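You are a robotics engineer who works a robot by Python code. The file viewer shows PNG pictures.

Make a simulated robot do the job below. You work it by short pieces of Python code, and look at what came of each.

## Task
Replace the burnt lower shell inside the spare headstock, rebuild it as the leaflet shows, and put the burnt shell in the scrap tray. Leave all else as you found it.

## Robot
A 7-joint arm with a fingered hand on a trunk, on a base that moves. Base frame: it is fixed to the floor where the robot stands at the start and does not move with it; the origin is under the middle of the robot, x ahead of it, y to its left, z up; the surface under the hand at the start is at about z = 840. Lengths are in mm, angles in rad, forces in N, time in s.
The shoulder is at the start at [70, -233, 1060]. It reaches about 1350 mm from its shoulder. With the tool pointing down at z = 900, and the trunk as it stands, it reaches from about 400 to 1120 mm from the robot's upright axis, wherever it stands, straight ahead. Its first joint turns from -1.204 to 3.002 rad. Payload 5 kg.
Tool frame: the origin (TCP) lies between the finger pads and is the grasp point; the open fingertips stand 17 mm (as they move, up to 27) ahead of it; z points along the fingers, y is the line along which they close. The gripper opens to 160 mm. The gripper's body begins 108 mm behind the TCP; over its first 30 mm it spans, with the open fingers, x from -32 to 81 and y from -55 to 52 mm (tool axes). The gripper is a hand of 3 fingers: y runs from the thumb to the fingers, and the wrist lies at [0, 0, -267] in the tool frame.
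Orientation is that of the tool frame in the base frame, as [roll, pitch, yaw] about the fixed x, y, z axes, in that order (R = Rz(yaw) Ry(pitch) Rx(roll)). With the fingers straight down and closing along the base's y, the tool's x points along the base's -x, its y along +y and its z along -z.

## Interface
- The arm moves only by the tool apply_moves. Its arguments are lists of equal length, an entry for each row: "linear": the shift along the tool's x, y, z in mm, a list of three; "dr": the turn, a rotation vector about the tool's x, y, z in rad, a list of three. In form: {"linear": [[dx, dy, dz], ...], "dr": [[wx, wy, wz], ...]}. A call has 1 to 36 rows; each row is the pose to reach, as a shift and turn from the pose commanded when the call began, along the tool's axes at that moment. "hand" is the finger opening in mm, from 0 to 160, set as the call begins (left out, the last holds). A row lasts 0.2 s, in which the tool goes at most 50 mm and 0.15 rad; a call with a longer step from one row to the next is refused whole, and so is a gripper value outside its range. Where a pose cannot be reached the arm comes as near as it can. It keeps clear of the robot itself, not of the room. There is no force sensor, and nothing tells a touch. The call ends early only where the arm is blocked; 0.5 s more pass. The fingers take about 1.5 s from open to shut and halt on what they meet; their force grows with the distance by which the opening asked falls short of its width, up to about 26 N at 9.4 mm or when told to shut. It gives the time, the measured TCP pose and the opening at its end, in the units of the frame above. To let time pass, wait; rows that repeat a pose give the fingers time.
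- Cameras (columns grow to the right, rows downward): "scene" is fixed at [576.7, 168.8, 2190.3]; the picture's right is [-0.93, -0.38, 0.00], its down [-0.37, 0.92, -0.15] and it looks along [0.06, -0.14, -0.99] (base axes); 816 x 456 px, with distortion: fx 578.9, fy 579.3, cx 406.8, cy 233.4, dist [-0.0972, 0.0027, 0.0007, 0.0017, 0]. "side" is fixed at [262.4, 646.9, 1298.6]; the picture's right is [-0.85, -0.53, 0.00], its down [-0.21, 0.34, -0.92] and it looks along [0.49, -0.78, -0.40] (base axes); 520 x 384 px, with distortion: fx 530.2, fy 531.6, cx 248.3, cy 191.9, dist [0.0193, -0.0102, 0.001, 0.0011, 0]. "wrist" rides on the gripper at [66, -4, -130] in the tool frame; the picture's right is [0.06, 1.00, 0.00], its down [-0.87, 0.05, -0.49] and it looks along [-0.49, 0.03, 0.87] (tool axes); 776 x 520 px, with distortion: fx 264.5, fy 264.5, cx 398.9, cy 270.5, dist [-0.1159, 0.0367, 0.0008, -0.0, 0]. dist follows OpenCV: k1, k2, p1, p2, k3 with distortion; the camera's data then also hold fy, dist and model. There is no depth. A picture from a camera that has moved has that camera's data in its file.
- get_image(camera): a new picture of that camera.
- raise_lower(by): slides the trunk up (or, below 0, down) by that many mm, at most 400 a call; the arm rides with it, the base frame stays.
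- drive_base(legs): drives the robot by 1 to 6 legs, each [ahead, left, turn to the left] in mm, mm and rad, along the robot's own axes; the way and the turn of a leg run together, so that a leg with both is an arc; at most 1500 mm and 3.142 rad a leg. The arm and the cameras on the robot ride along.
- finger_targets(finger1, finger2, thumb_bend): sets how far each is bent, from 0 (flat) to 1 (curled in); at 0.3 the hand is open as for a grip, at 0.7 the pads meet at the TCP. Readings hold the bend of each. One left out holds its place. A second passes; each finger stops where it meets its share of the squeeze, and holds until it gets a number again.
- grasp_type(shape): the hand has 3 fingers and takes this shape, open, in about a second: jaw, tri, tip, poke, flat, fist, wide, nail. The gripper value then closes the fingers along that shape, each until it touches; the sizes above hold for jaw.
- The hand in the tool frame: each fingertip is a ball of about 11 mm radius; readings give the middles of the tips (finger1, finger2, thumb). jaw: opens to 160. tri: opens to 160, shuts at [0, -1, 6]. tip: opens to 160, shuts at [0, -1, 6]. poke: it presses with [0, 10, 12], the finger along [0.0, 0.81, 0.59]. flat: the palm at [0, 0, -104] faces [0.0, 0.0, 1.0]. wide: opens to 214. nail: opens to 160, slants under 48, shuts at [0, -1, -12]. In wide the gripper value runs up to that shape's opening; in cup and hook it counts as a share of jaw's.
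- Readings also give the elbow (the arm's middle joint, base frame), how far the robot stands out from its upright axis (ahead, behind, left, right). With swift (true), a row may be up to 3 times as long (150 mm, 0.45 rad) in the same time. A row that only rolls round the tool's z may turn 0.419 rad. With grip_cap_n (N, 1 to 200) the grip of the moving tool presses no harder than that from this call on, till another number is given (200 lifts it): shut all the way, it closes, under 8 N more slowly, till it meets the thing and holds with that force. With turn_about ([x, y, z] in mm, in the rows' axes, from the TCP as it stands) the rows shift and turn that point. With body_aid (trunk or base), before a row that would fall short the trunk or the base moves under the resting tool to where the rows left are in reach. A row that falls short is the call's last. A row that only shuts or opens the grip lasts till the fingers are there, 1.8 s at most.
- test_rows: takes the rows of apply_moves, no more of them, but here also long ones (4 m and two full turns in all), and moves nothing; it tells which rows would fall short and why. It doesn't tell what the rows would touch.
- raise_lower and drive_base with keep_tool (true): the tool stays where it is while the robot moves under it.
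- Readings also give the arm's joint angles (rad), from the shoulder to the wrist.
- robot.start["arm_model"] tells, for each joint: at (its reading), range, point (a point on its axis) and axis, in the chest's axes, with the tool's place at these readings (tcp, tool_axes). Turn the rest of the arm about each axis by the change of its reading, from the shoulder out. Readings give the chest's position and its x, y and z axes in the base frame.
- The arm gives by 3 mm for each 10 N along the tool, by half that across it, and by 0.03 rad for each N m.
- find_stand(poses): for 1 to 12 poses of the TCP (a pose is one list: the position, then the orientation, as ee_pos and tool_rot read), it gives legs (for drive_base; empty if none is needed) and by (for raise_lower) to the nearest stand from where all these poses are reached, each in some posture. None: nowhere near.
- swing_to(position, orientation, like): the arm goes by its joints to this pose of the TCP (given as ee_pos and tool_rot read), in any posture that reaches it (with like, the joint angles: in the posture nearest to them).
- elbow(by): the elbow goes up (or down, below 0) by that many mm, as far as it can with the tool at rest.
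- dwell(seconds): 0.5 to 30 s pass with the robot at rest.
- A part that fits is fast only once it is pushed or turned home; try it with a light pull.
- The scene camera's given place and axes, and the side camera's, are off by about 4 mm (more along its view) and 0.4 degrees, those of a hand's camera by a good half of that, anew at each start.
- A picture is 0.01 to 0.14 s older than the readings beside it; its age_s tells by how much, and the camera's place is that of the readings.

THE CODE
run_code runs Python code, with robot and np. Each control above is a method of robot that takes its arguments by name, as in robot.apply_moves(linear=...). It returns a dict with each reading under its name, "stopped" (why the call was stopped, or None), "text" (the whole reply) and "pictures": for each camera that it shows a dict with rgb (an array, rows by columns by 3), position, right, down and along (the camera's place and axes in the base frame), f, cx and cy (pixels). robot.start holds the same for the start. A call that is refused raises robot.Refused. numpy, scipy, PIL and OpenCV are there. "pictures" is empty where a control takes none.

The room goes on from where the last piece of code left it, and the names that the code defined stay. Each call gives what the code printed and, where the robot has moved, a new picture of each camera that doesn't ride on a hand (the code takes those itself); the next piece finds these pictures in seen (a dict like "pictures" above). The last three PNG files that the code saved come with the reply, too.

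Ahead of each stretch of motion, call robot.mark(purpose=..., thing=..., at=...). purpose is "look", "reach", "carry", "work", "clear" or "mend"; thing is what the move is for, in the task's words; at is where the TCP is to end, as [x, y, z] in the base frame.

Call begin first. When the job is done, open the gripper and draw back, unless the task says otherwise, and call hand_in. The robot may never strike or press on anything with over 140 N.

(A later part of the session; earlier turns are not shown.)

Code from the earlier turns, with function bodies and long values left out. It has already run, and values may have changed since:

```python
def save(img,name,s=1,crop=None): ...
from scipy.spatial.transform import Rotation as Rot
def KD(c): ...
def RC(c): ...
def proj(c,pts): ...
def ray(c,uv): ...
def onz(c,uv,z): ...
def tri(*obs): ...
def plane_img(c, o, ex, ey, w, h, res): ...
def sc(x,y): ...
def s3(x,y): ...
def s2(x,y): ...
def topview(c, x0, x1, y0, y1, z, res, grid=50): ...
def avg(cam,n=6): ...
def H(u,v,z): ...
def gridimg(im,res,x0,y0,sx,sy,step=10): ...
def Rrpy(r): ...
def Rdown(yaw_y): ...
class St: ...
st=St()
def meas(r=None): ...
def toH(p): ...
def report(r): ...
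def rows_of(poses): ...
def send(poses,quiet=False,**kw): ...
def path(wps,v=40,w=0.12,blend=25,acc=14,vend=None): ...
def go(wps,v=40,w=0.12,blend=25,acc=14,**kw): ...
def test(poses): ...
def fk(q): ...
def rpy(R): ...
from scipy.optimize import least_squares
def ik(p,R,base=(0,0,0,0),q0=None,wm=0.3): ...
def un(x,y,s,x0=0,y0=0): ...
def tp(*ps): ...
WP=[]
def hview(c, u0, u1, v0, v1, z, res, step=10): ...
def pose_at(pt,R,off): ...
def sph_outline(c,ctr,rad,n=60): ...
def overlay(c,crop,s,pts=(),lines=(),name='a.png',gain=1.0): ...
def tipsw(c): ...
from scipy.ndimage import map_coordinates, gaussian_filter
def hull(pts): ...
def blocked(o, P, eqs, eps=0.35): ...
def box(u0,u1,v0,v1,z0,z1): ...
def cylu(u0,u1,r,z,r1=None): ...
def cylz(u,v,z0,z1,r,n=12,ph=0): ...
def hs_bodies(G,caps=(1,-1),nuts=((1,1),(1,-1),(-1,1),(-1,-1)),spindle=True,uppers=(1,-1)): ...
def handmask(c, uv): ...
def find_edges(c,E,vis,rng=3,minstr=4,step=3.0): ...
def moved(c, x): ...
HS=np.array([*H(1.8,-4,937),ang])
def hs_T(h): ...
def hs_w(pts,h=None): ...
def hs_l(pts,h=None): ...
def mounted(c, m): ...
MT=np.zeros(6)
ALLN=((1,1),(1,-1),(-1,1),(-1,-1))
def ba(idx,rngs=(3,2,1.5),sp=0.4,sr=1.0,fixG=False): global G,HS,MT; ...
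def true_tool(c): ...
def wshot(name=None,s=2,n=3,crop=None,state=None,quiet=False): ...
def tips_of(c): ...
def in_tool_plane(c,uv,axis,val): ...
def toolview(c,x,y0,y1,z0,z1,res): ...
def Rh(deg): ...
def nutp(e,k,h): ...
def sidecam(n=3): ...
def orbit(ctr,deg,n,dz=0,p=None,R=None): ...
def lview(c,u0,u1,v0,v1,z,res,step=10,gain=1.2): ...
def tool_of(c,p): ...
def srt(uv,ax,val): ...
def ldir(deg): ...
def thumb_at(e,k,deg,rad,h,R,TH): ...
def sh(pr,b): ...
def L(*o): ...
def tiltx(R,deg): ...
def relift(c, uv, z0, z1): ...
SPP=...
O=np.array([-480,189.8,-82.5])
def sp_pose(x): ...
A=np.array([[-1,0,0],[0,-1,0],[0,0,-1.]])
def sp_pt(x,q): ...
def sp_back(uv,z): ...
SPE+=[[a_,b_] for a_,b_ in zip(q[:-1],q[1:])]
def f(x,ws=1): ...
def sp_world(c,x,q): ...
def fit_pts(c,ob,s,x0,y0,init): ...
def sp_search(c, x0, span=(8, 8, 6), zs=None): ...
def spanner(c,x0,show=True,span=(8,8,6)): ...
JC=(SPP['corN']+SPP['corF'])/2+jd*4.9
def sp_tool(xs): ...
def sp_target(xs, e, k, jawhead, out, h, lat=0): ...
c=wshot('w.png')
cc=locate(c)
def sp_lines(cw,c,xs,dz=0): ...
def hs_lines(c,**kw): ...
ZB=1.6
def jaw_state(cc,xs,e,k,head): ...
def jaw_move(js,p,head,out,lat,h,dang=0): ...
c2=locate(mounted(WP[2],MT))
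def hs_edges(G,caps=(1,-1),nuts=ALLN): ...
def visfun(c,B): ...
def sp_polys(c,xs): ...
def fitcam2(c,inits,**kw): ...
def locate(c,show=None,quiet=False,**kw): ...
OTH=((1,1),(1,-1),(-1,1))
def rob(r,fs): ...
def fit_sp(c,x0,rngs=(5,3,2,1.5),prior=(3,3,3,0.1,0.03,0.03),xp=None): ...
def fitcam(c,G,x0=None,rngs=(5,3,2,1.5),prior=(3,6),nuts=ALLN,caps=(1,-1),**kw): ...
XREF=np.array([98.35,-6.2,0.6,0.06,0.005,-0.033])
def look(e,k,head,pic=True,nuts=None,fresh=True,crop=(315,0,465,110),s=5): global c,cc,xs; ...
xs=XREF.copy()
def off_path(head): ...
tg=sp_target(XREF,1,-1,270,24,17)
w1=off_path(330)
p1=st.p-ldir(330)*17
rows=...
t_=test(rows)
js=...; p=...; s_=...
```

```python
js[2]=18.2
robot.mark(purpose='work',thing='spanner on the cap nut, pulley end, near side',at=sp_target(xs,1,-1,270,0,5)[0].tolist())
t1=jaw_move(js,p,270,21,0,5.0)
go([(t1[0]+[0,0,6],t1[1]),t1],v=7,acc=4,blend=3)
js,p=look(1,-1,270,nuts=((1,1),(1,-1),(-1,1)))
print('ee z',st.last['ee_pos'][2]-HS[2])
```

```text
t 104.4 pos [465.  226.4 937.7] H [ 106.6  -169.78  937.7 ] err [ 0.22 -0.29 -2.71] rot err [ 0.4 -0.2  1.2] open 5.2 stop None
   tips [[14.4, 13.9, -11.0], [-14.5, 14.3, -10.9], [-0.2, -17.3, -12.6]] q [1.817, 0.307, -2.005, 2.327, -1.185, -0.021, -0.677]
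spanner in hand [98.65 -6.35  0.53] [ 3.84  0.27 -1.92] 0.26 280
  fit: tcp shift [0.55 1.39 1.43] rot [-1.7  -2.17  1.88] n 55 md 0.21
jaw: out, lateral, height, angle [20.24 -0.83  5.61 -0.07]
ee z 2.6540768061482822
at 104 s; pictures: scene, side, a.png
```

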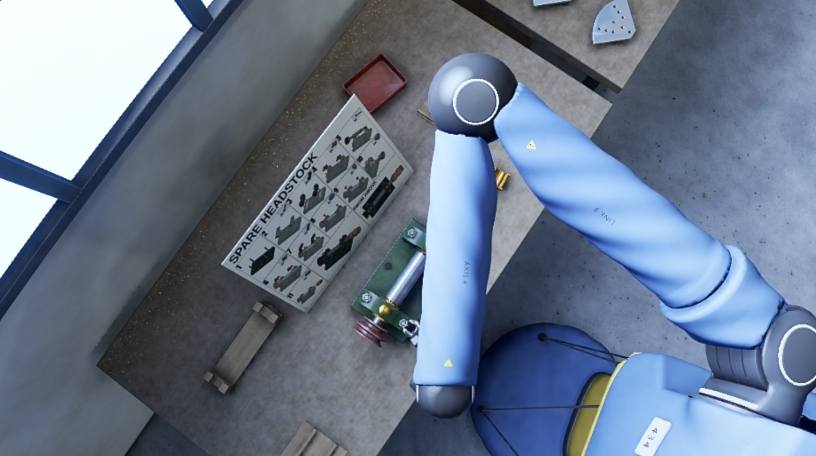

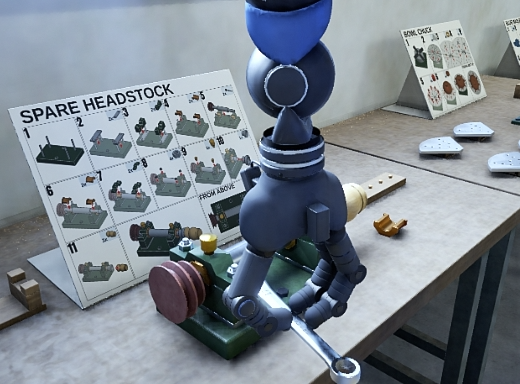

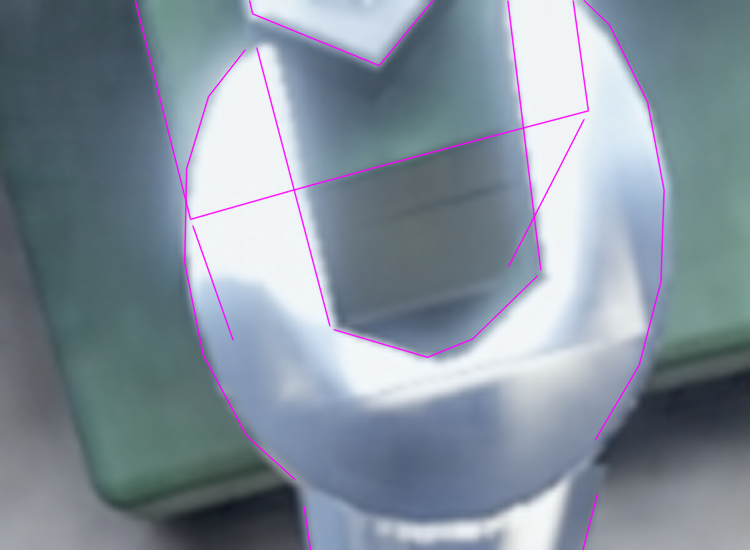

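```python
t0=jaw_move(js,p,270,19.3,0.3,5.6);t1=jaw_move(js,p,270,0.3,0.3,5.6)
send([t0]+[(t0[0]+(t1[0]-t0[0])*s,t1[1]) for s in(0.1,0.25,0.45,0.65,0.85,1)])
js,p=look(1,-1,270,nuts=((1,1),(1,-1),(-1,1)))
```

```text
t 106.0 pos [484.1 222.1 939.1] H [ 106.57 -150.2   939.1 ] err [-0.35 -1.3  -1.31] rot err [ 0.4 -0.2 -0.1] open 5.2 stop None
   tips [[14.4, 13.9, -11.0], [-14.5, 14.3, -10.9], [-0.2, -17.3, -12.6]] q [1.827, 0.319, -2.018, 2.293, -1.176, -0.003, -0.726]
spanner in hand [98.41 -5.99  0.14] [ 4.26  0.28 -1.51] 0.31 345
  fit: tcp shift [-0.38  0.4   0.36] rot [-0.57 -0.28  2.61] n 85 md 0.14
jaw: out, lateral, height, angle [ 1.45  0.21  5.75 -0.36]
at 106 s; pictures: scene, side, a.png
```

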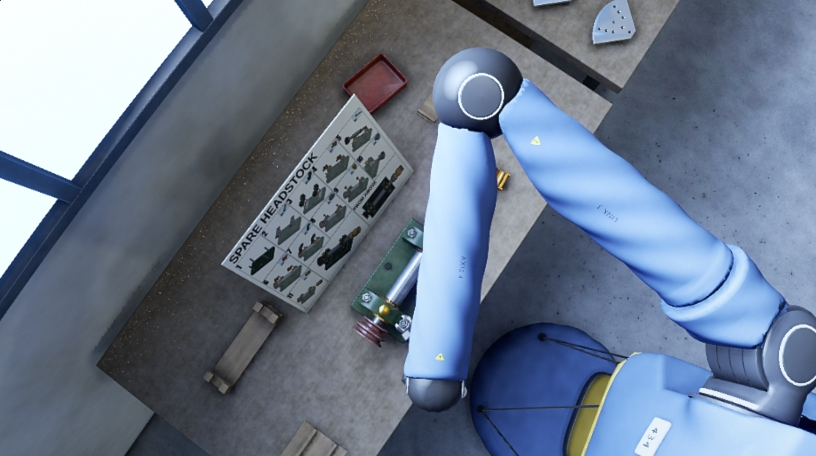

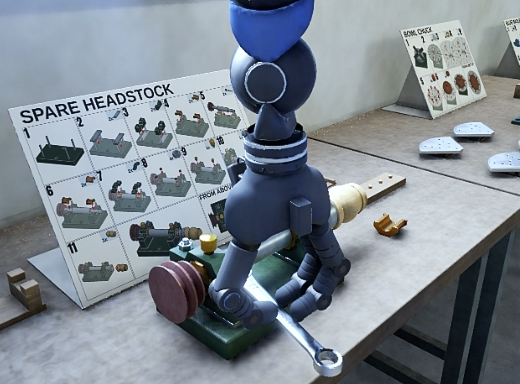

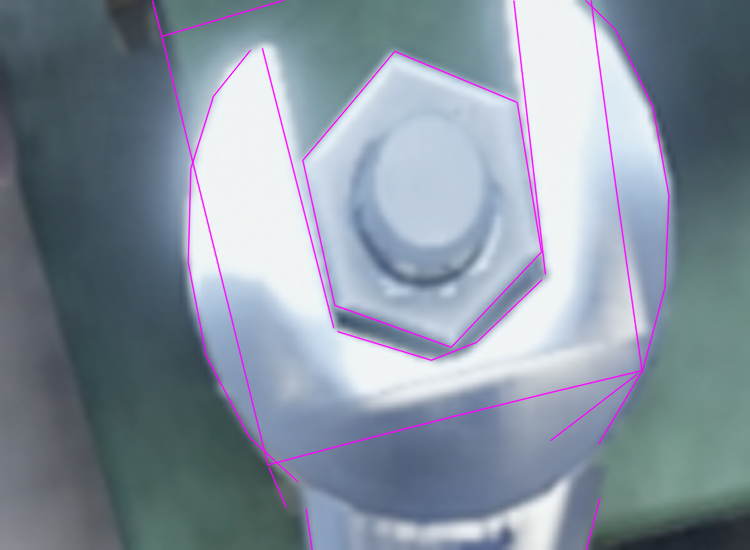

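```python
def turn(e,k,deg,head,push=0.7,rate=6):
    rows=[];n=max(int(np.ceil(abs(deg)/rate))+2,3);p0=st.p+ldir(head)*push
    w=np.array([min(1,0.4+0.3*i,0.5+0.5*(n-1-i)) for i in range(n)]);s=np.cumsum(w)/w.sum()
    for a in s: rows+=orbit(nutp(e,k,0),deg*a,1,p=p0)
    return rows
rows=turn(1,-1,61,270)
robot.mark(purpose='work',thing='loosen the cap nut, pulley end, near side',at=rows[-1][0].tolist())
send(rows)
js,p=look(1,-1,330,nuts=((1,1),(1,-1),(-1,1)))
```

```text
t 109.0 pos [493.  120.4 939.2] H [   9.27 -119.3   939.2 ] err [-1.36 -1.69 -1.21] rot err [ 0.9 -0.6  9.2] open 5.6 stop None
   tips [[15.1, 12.4, -10.9], [-14.5, 14.3, -10.9], [-0.2, -17.3, -12.6]] q [1.885, 0.503, -2.124, 2.388, -1.161, -0.106, -1.915]
spanner in hand [98.46 -6.48  0.38] [ 5.03  0.32 -1.68] 0.39 319
  fit: tcp shift [ 0.95  0.4  -0.22] rot [-0.94 -5.05 -2.25] n 222 md 0.25
jaw: out, lateral, height, angle [1.12 0.38 4.5  1.2 ]
at 109 s; pictures: scene, side, a.png
```

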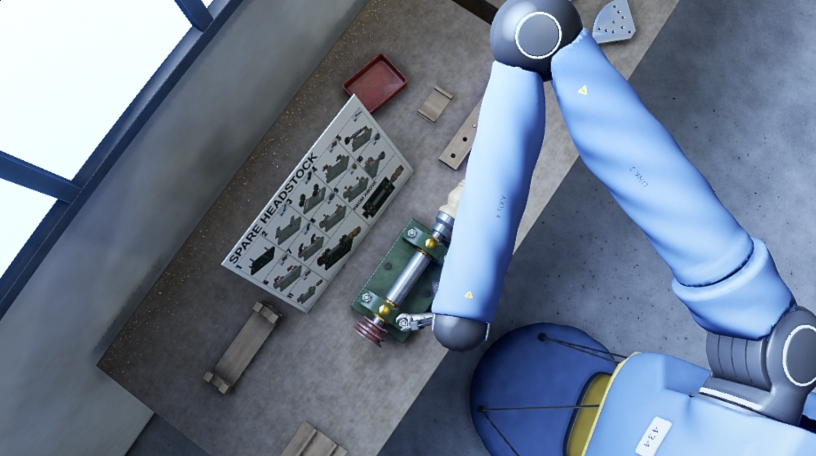

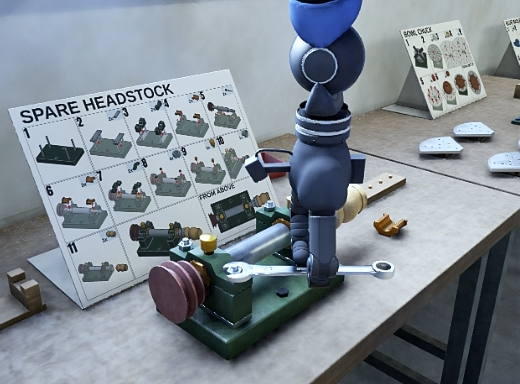

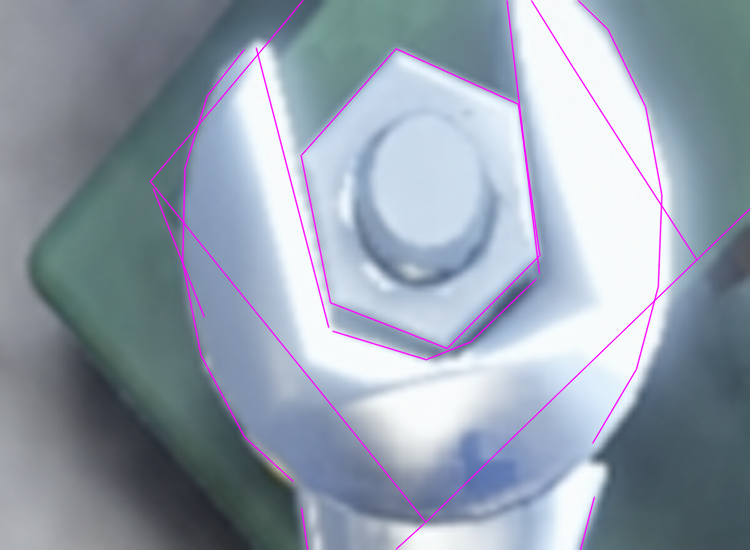

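```python
xs=XREF.copy()
tg=sp_target(XREF,1,1,150,24,17)
p1=st.p-ldir(330)*17
rows=path([(p1,st.R,7),(p1+[0,0,20],st.R,12),(hs_w([20,-110,62]),Rh(205),30),(hs_w([130,-20,66]),Rh(125)),(tg[0]+[0,0,42],Rh(55)),(tg[0]+[0,0,15],tg[1],30),(tg[0],tg[1],12)],v=40,w=0.145,acc=7,blend=7)
t_=test(rows[:36]);print(len(rows),t_.split('\n')[0])
robot.mark(purpose='carry',thing='spanner to the cap nut, pulley end, far side',at=tg[0].tolist())
if 'every' in t_:
    send(rows)
    js,p=look(1,1,150,crop=(280,0,500,120))
    print('ee z',st.last['ee_pos'][2]-HS[2])
```

```text
31 would fall short: row 29, 30, 31 (row 29: joint 3, 7 at its end (1 is at the shoulder); short by 4.0 mm and 2.199 rad; another posture of the arm reaches the last pose; with body_aid the robot looks for a place from which the rows are in reach)
at 109 s; pictures: scene, side
```

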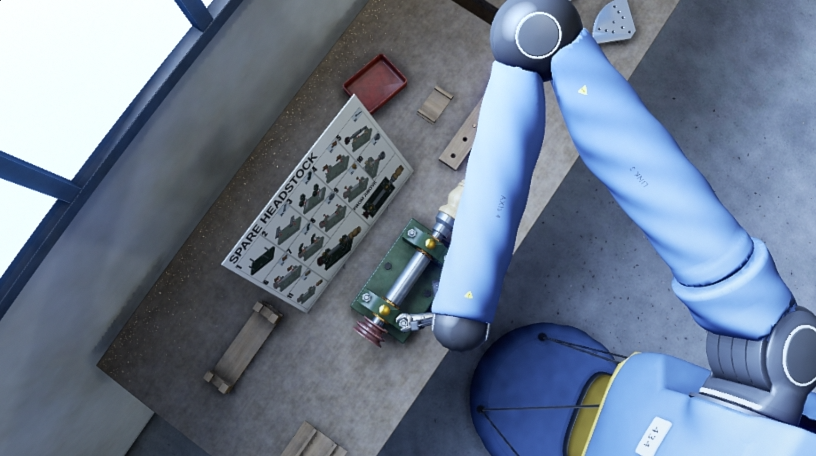

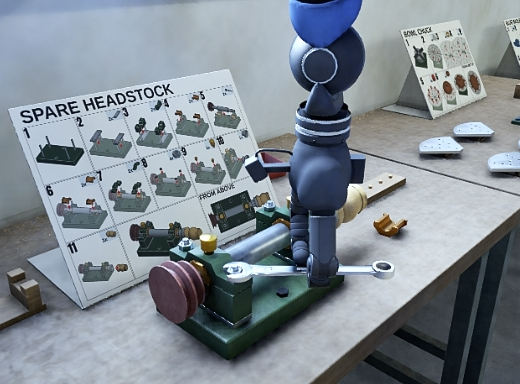

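```python
def rows_of(poses):
    lin=[(st.R.T@(p-st.p)).tolist() for p,R in poses];dr=[];prev=np.zeros(3)
    for p,R in poses:
        v=Rot.from_matrix(st.R.T@R).as_rotvec();n=np.linalg.norm(v)
        if n>1:
            v2=v*(n-2*np.pi)/n
            if np.linalg.norm(v2-prev)<np.linalg.norm(v-prev): v=v2
        dr.append(v.tolist());prev=v
    return lin,dr
def safe(rows,**kw):
    t_=test(rows[:36] if len(rows)<=36 else rows[::-1][::int(np.ceil(len(rows)/36))][::-1])
    if 'every' not in t_: raise RuntimeError(t_)
    return send(rows,**kw)
safe(rows)
js,p=look(1,1,150,crop=(280,0,500,120))
print('ee z',st.last['ee_pos'][2]-HS[2])
```

```text
t 115.5 pos [766.6 233.3 952.4] H [179.19 123.04 952.4 ] err [-0.09  0.01 -1.21] rot err [-2.3 -4.9  6.5] open 5.6 stop None
   tips [[15.3, 13.8, -10.3], [-14.5, 14.3, -10.9], [-0.2, -17.3, -12.6]] q [1.756, 0.36, -1.948, 1.672, -1.199, 0.173, 0.764]
spanner in hand [98.37 -5.41  0.67] [ 4.25  0.01 -1.16] 0.36 336
  fit: tcp shift [-1.51  0.1  -0.17] rot [-0.97  0.54 -0.38] n 34 md 0.12
jaw: out, lateral, height, angle [23.84  1.03 17.04 -0.39]
ee z 17.354076806148214
at 116 s; pictures: scene, side, a.png
```

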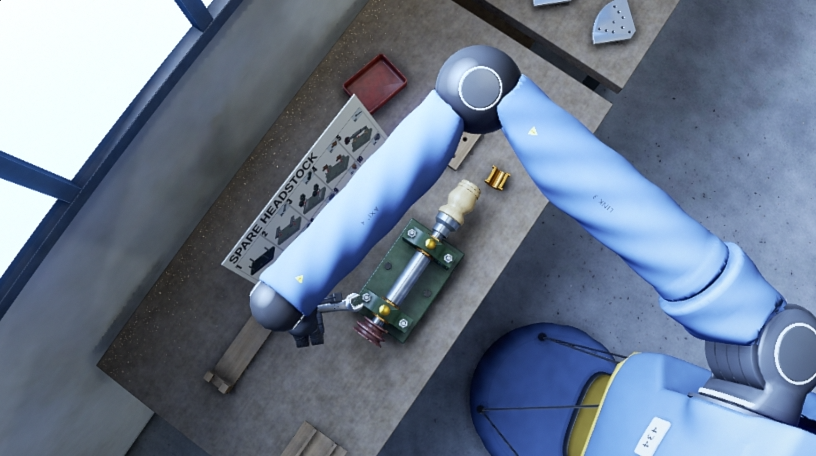

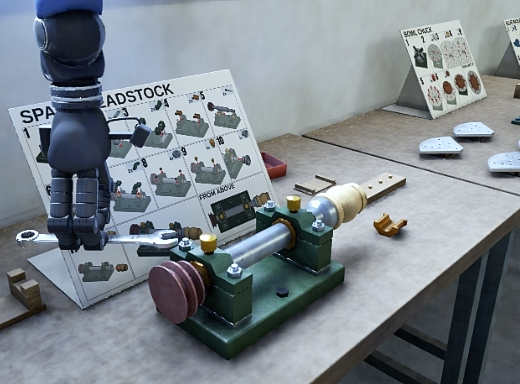

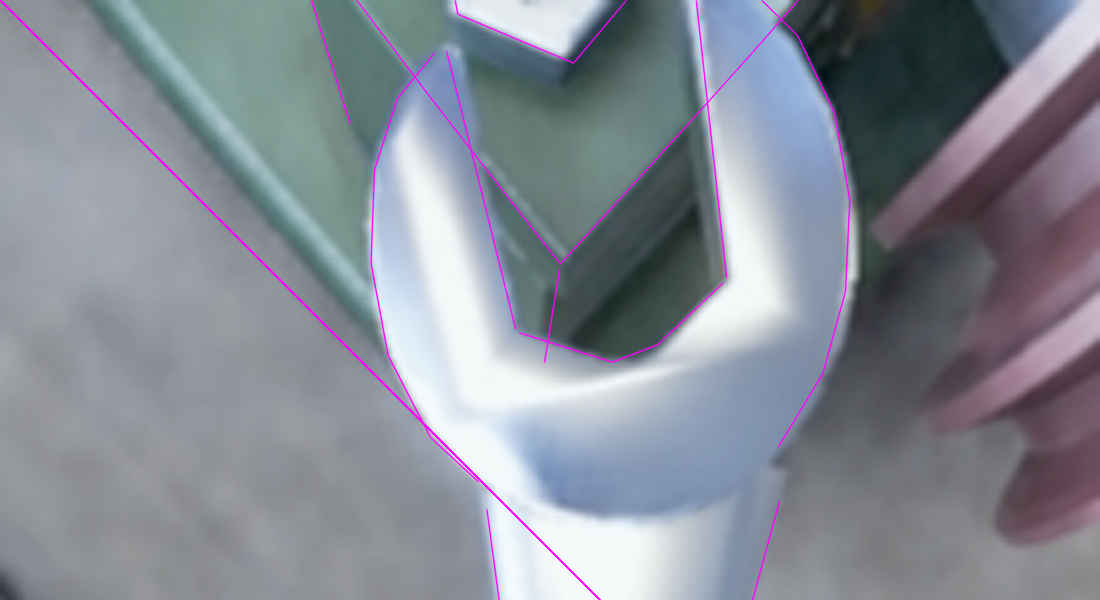

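```python
s_=sidecam(6);overlay(s_,(115,215,215,270),12,lines=sp_lines(cc,s_,xs,ZB)+hs_lines(s_),name='b.png')
```

```text
at 116 s; pictures: b.png
```

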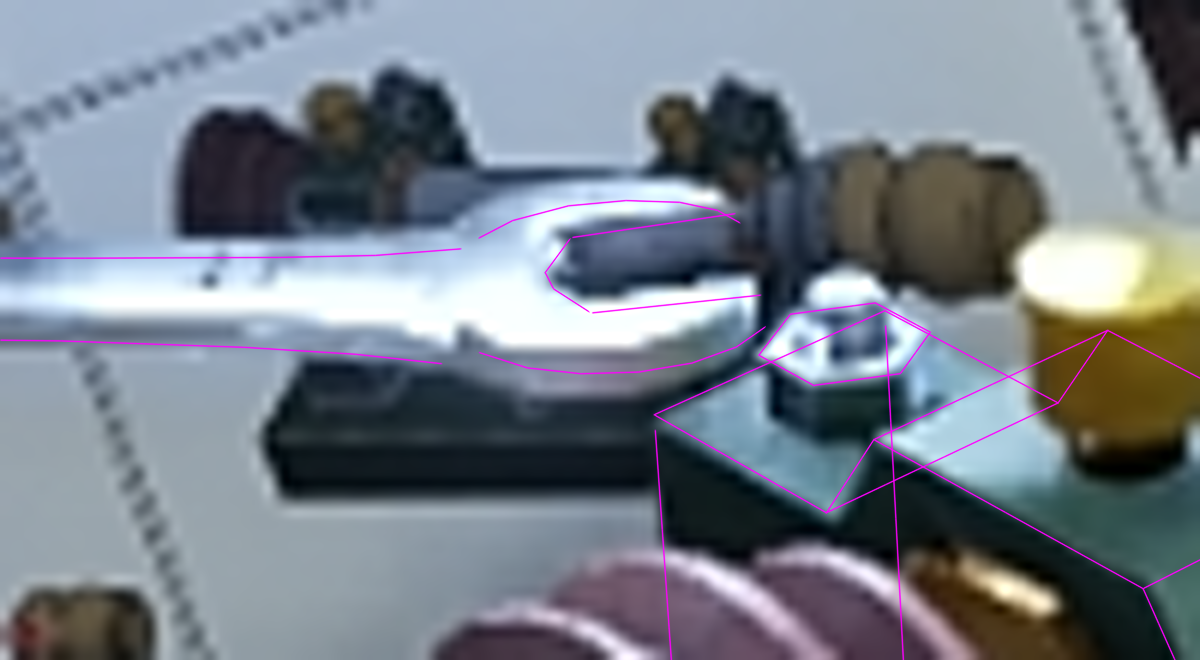

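```python
js[2]=18.7
robot.mark(purpose='work',thing='spanner on the cap nut, pulley end, far side',at=sp_target(xs,1,1,150,0,5)[0].tolist())
t1=jaw_move(js,p,150,21,0.3,5.2)
go([(t1[0]+[0,0,6],t1[1]),t1],v=7,acc=4,blend=3)
js,p=look(1,1,150)
print('ee z',st.last['ee_pos'][2]-HS[2])
```

```text
t 116.6 pos [764.1 231.5 938.5] H [176.89 120.99 938.5 ] err [ 0.25 -0.72 -1.61] rot err [-1.8 -5.7 -0.3] open 5.6 stop None
   tips [[15.3, 13.8, -10.3], [-14.5, 14.3, -10.9], [-0.2, -17.3, -12.6]] q [1.74, 0.363, -1.951, 1.676, -1.19, 0.155, 0.764]
spanner in hand [98.37 -5.37  0.77] [ 4.92 -0.04 -1.15] 0.37 343
  fit: tcp shift [-0.6  -0.37 -0.31] rot [ 0.02  0.9  -0.62] n 28 md 0.12
jaw: out, lateral, height, angle [21.5  -0.23  3.5  -0.52]
ee z 3.4540768061482368
at 117 s; pictures: scene, side, a.png
```

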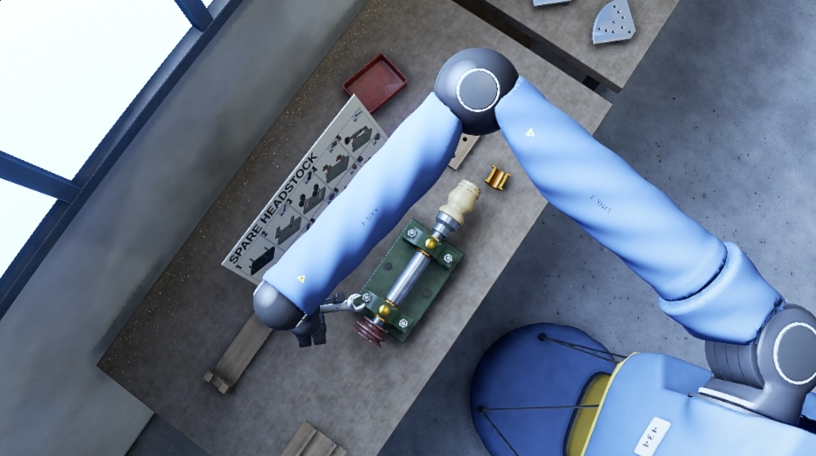

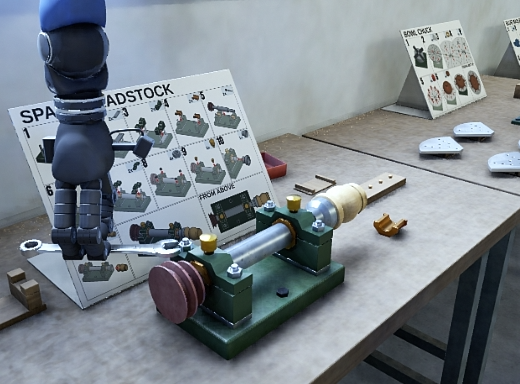

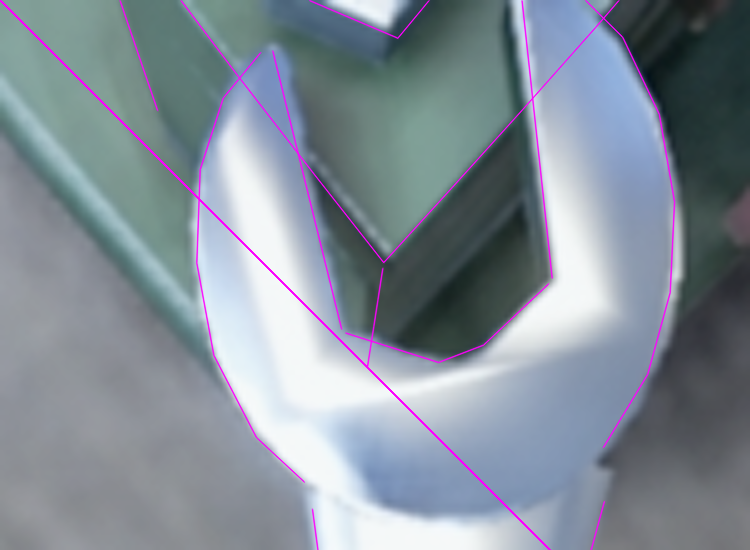

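```python
def slide_on(js,p,head,lat,dh=0.0):
    t0=jaw_move(js,p,head,js[0]-1,lat,js[2]+dh,0);t1=jaw_move(js,p,head,0.3,lat,js[2]+dh,0)
    return send([t0]+[(t0[0]+(t1[0]-t0[0])*s,t1[1]) for s in(0.1,0.25,0.45,0.65,0.85,1)])
slide_on(js,p,150,0.6)
js,p=look(1,1,150)
```

```text
t 118.3 pos [751.7 217.5 938.1] H [160.52 111.95 938.1 ] err [ 2.04  0.76 -2.01] rot err [ 1.4 -5.  -0.4] open 5.5 stop None
   tips [[15.3, 13.8, -10.3], [-14.5, 14.3, -10.9], [-0.2, -17.3, -12.6]] q [1.754, 0.391, -1.965, 1.723, -1.18, 0.15, 0.77]
spanner in hand [98.43 -4.84  1.01] [ 5.29  0.03 -0.96] 0.31 332
  fit: tcp shift [-1.09  0.04  1.15] rot [-1.08  0.56 -0.97] n 38 md 0.17
jaw: out, lateral, height, angle [ 2.41  0.14  3.39 -0.2 ]
at 118 s; pictures: scene, side, a.png
```

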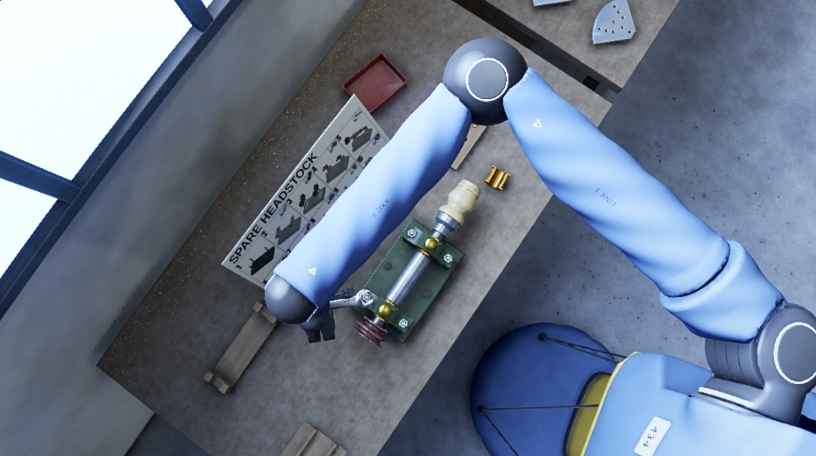

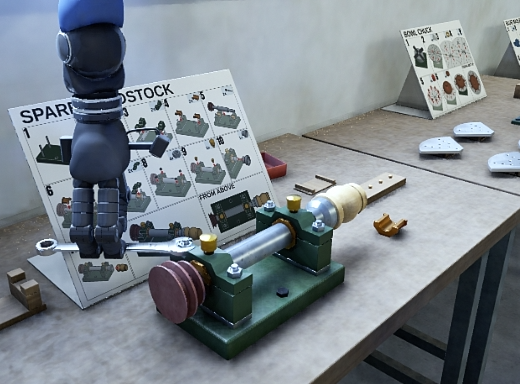

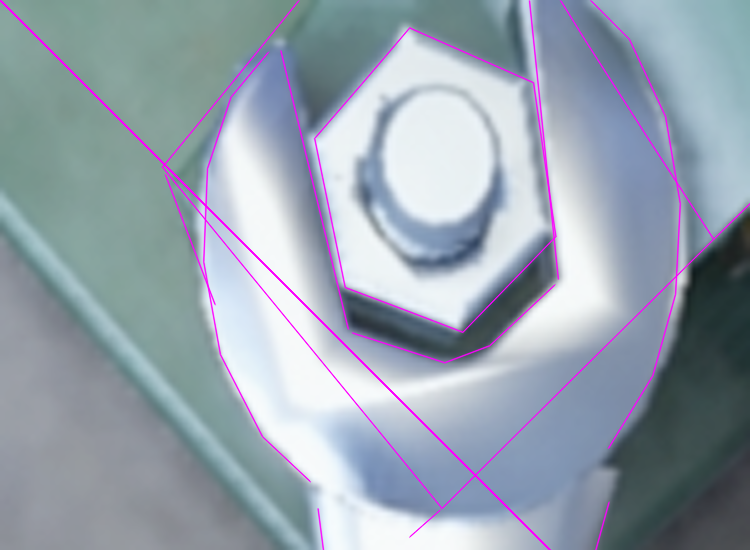

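```python
print('pulley end',L((mounted(WP[12],MT),un(905,312,5,200,170)),(c2,s2(925,366))))
rows=turn(1,1,38,150,push=1.6,rate=5)
robot.mark(purpose='work',thing='loosen the cap nut, pulley end, far side',at=rows[-1][0].tolist())
send(rows)
js,p=look(1,1,188,nuts=((1,-1),(-1,1),(-1,-1)),crop=(280,0,600,300),s=3)
```

```text
pulley end (array([156.62, -36.8 , -27.52]), array([1.5, 1.5]))
t 120.8 pos [698.6 254.4 939.7] H [184.93  52.07 939.7 ] err [ 1.09  1.88 -0.41] rot err [-2.3  2.5 -6.6] open 5.6 stop None
   tips [[15.3, 13.8, -10.3], [-14.5, 14.3, -10.9], [-0.2, -17.3, -12.6]] q [1.794, 0.321, -2.012, 1.801, -1.148, 0.18, 0.246]
spanner in hand [98.45 -3.82  0.89] [ 5.57  0.09 -0.68] 0.44 312
  fit: tcp shift [0.97 0.33 0.5 ] rot [-2.92  1.08  1.4 ] n 175 md 0.29
jaw: out, lateral, height, angle [ 1.71  1.12  5.13 -0.42]
at 121 s; pictures: scene, side, a.png
```

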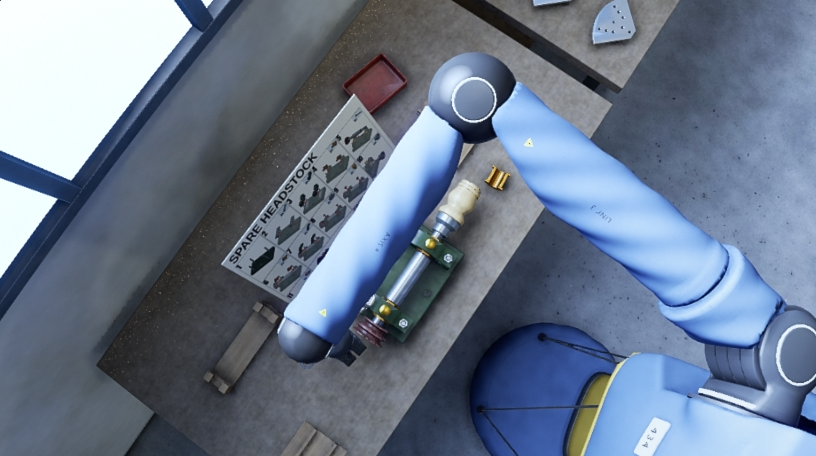

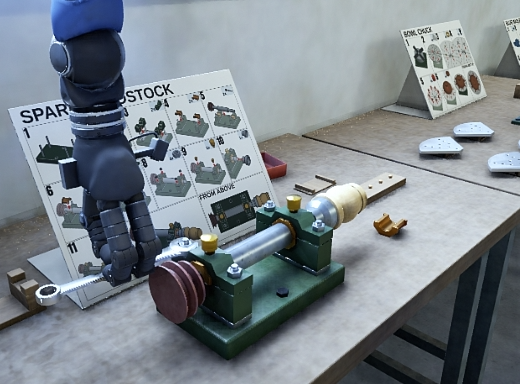

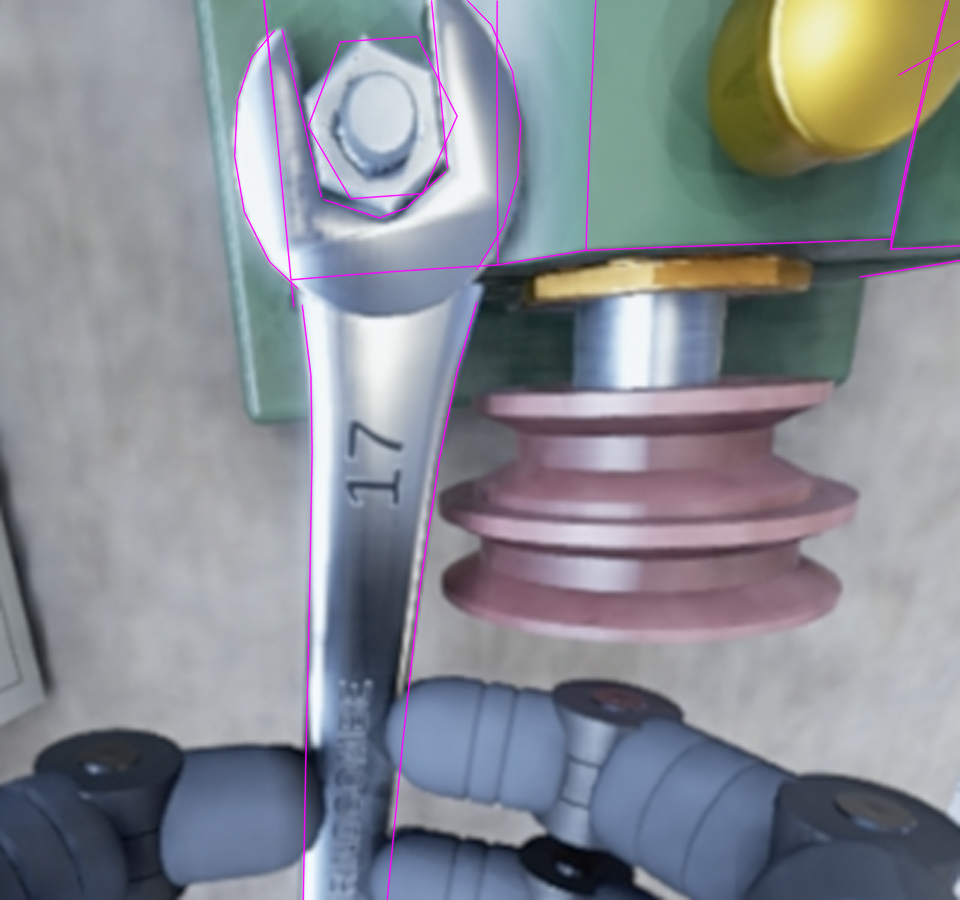

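```python
def pitched(pose,xs,deg):
    p,R=pose;jc=p+R@sp_pt(xs,JC);ax=R[:,1].copy();ax[2]=0;ax/=np.linalg.norm(ax)
    Rr=Rot.from_rotvec(-ax*np.radians(deg)).as_matrix();return jc+Rr@(p-jc),Rr@R
xs=np.array([98.4,-4.5,0.8,0.06,0.002,-0.014])
tg=pitched(sp_target(xs,-1,1,150,22,17),xs,6)
print('ring',hs_l(tg[0]+tg[1]@sp_pt(xs,SPP['ring']+[0,0,-8])),'tcp',hs_l(tg[0]))
p1=st.p-ldir(188)*15
rows=path([(p1,st.R,7),(p1+[0,0,20],st.R,12),(hs_w([180,72,62]),Rh(76),30),(hs_w([20,112,62]),Rh(52)),(tg[0]+[0,0,15],tg[1],25),(tg[0],tg[1],12)],v=38,w=0.12,acc=7,blend=7)
robot.mark(purpose='carry',thing='spanner to the cap nut, chuck end, far side',at=tg[0].tolist())
safe(rows)
js,p=look(-1,1,150,nuts=((1,-1),(-1,1),(-1,-1)),crop=(280,0,500,120))
print('ee z',st.last['ee_pos'][2]-HS[2])
s_=sidecam(6);overlay(s_,(200,180,300,235),12,lines=sp_lines(cc,s_,xs,ZB)+hs_lines(s_),name='b.png')
```

```text
ring [ 64.82 187.57  32.74] tcp [  5.55 125.64  28.69]
t 124.3 pos [728.1  64.6 963.9] H [  6.16 122.31 963.9 ] err [-0.07 -1.12  0.17] rot err [-2.6  3.4  4.4] open 5.7 stop None
   tips [[15.3, 13.8, -10.3], [-14.5, 14.3, -10.9], [-0.3, -17.3, -13.4]] q [1.829, 0.698, -2.018, 1.923, -1.127, 0.072, 0.639]
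spanner in hand [98.09 -4.45  0.87] [ 3.6  -0.03 -0.77] 0.31 316
  fit: tcp shift [0.24 1.19 1.35] rot [-2.63  0.37 -4.73] n 287 md 0.27
jaw: out, lateral, height, angle [22.58  1.26 21.25 -0.06]
ee z 28.854076806148214
at 124 s; pictures: scene, side, a.png, b.png
```

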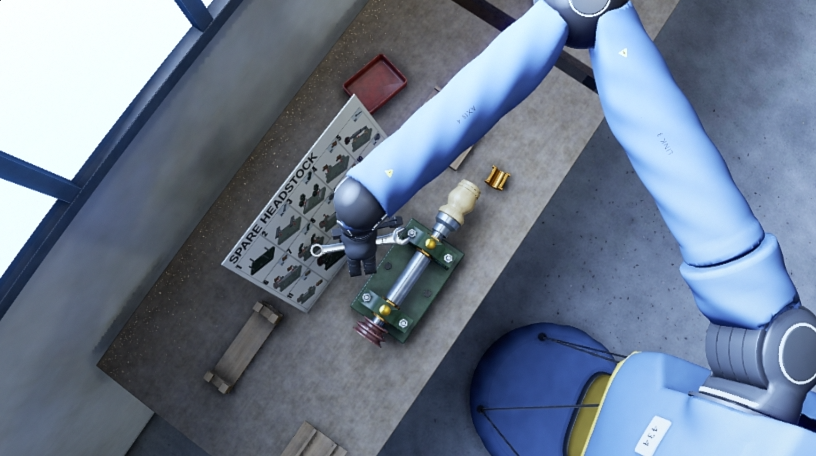

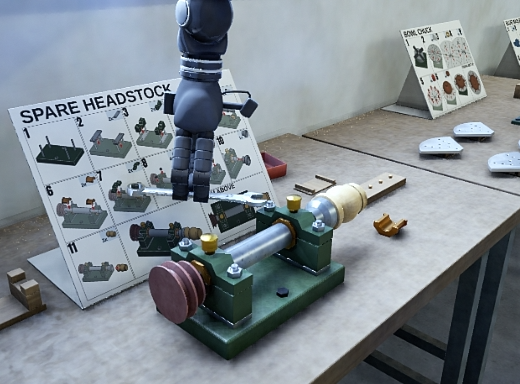

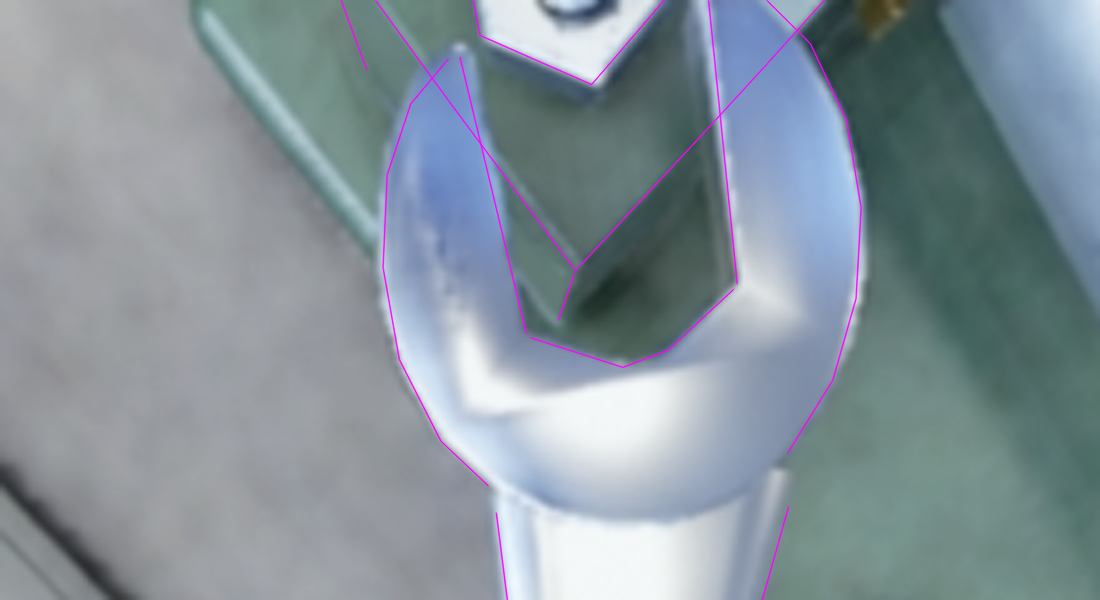

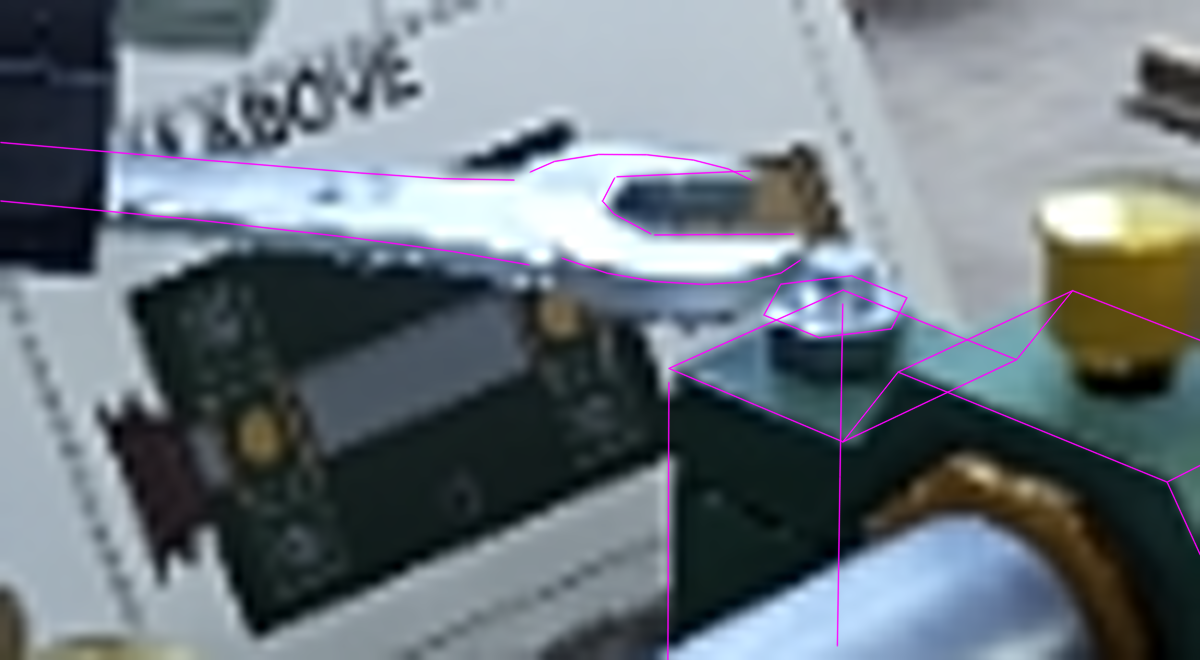

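```python
js[2]=20.8
robot.mark(purpose='work',thing='spanner on the cap nut, chuck end, far side',at=pitched(sp_target(xs,-1,1,150,0,5),xs,6)[0].tolist())
t1=jaw_move(js,p,150,20.5,0.5,5.8)
go([(t1[0]+[0,0,6],t1[1]),t1],v=7,acc=4,blend=3)
js,p=look(-1,1,150,nuts=((1,-1),(-1,1),(-1,-1)))
```

```text
t 125.4 pos [725.7  64.8 948.1] H [  5.83 119.92 948.1 ] err [-0.45  0.01 -0.63] rot err [-3.7  5.1  3.3] open 5.7 stop None
   tips [[15.3, 13.8, -10.3], [-14.5, 14.3, -10.9], [0.0, -17.3, -12.3]] q [1.806, 0.696, -2.021, 1.916, -1.117, 0.054, 0.632]
spanner in hand [97.96 -4.34  0.91] [ 3.2   0.16 -0.72] 0.28 307
  fit: tcp shift [ 0.2  -0.23  0.68] rot [-1.7   1.71 -1.71] n 263 md 0.24
jaw: out, lateral, height, angle [21.37  0.95  5.05  0.14]
at 125 s; pictures: scene, side, a.png
```

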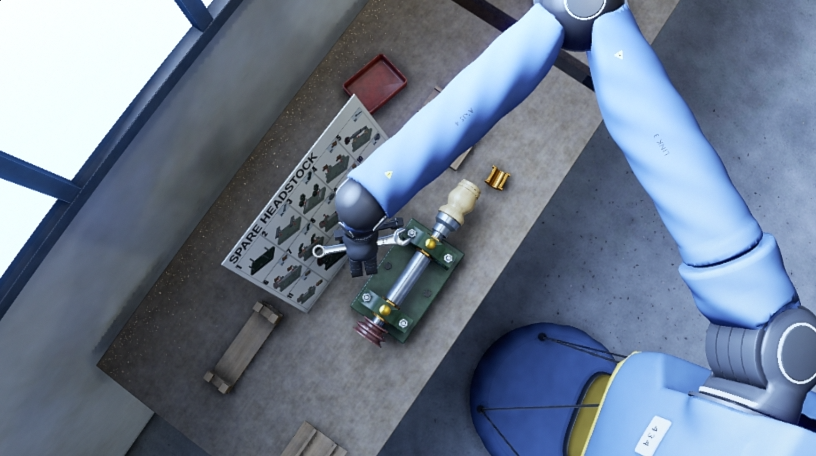

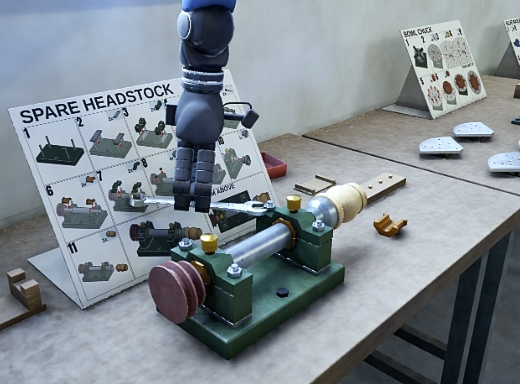

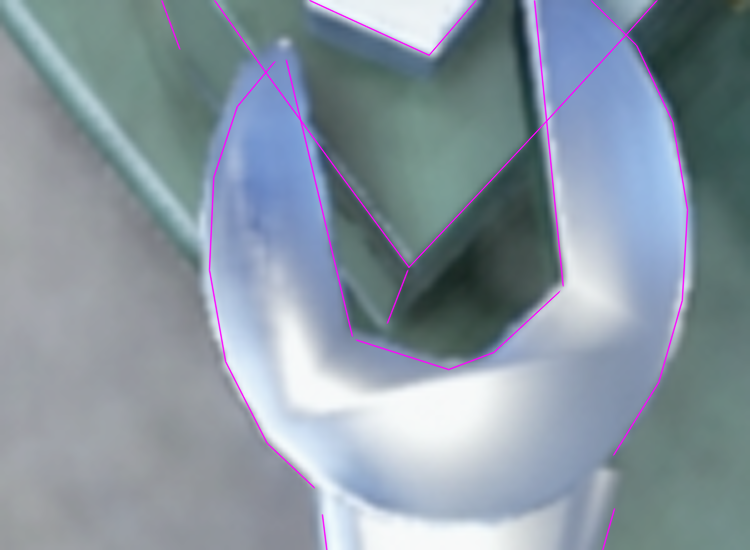

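```python
slide_on(js,p,150,0.3,dh=0.5)
js,p=look(-1,1,150,nuts=((1,-1),(-1,1),(-1,-1)))
```

```text
t 127.1 pos [713.3  50.7 949.5] H [-10.64 110.9  949.5 ] err [1.7  1.23 0.27] rot err [-2.7 -0.2  0.6] open 5.8 stop None
   tips [[15.3, 13.8, -10.3], [-14.5, 14.3, -10.9], [-0.6, -17.3, -12.5]] q [1.812, 0.735, -2.021, 1.955, -1.121, 0.04, 0.632]
spanner in hand [98.2  -3.84  0.75] [ 3.24  0.1  -0.37] 0.29 307
  fit: tcp shift [-0.24 -0.36  0.74] rot [ 0.1  -2.22  1.49] n 241 md 0.21
jaw: out, lateral, height, angle [ 1.65 -0.92  5.63 -0.18]
at 127 s; pictures: scene, side, a.png
```

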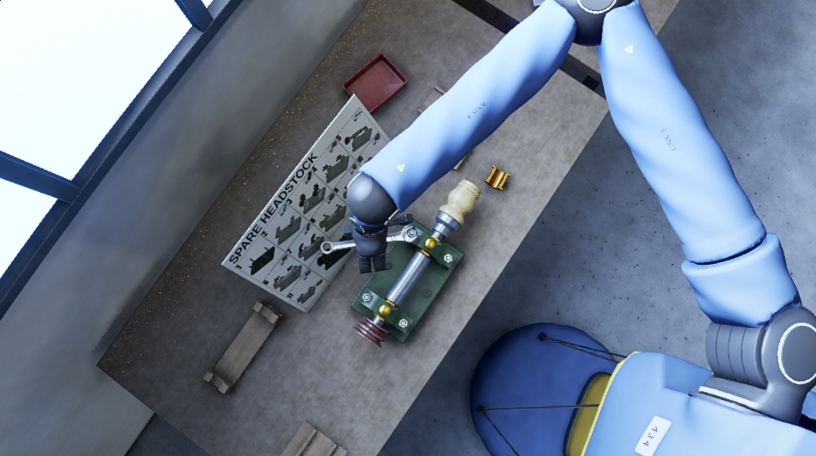

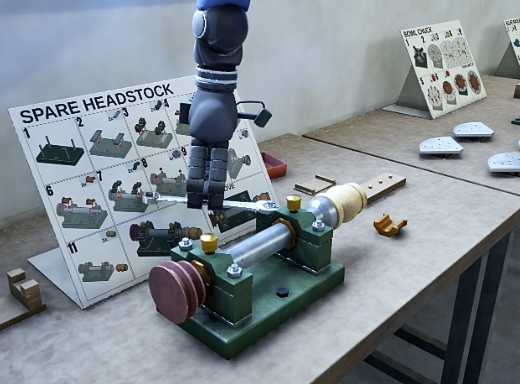

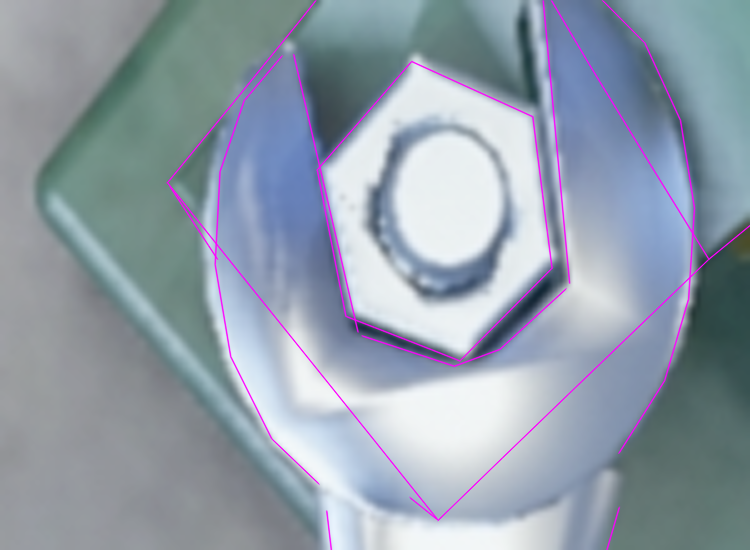

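```python
rows=turn(-1,1,40,150,push=0.5,rate=5)
rows=[(p_+[0,0,0.6*min(1,i/4)],R_) for i,(p_,R_) in enumerate(rows)]
robot.mark(purpose='work',thing='loosen the cap nut, chuck end, far side',at=rows[-1][0].tolist())
send(rows)
js,p=look(-1,1,190,nuts=((1,-1),(-1,-1)),crop=(280,0,600,300),s=3)
```

```text
t 129.4 pos [657.7  88.5 949.3] H [ 14.11  48.39 949.3 ] err [ 0.15  1.92 -0.53] rot err [-4.5 -0.   1.5] open 6.1 stop None
   tips [[15.3, 13.8, -10.3], [-15.1, 13.5, -10.6], [-0.6, -17.3, -12.5]] q [1.843, 0.684, -2.063, 2.033, -1.094, 0.099, 0.052]
spanner in hand [98.19 -3.64  0.4 ] [ 3.27  0.24 -0.4 ] 0.31 334
  fit: tcp shift [0.06 1.   0.61] rot [ 0.76  2.55 -0.18] n 203 md 0.3
jaw: out, lateral, height, angle [ 2.35  0.89  5.31 -0.35]
at 129 s; pictures: scene, side, a.png
```

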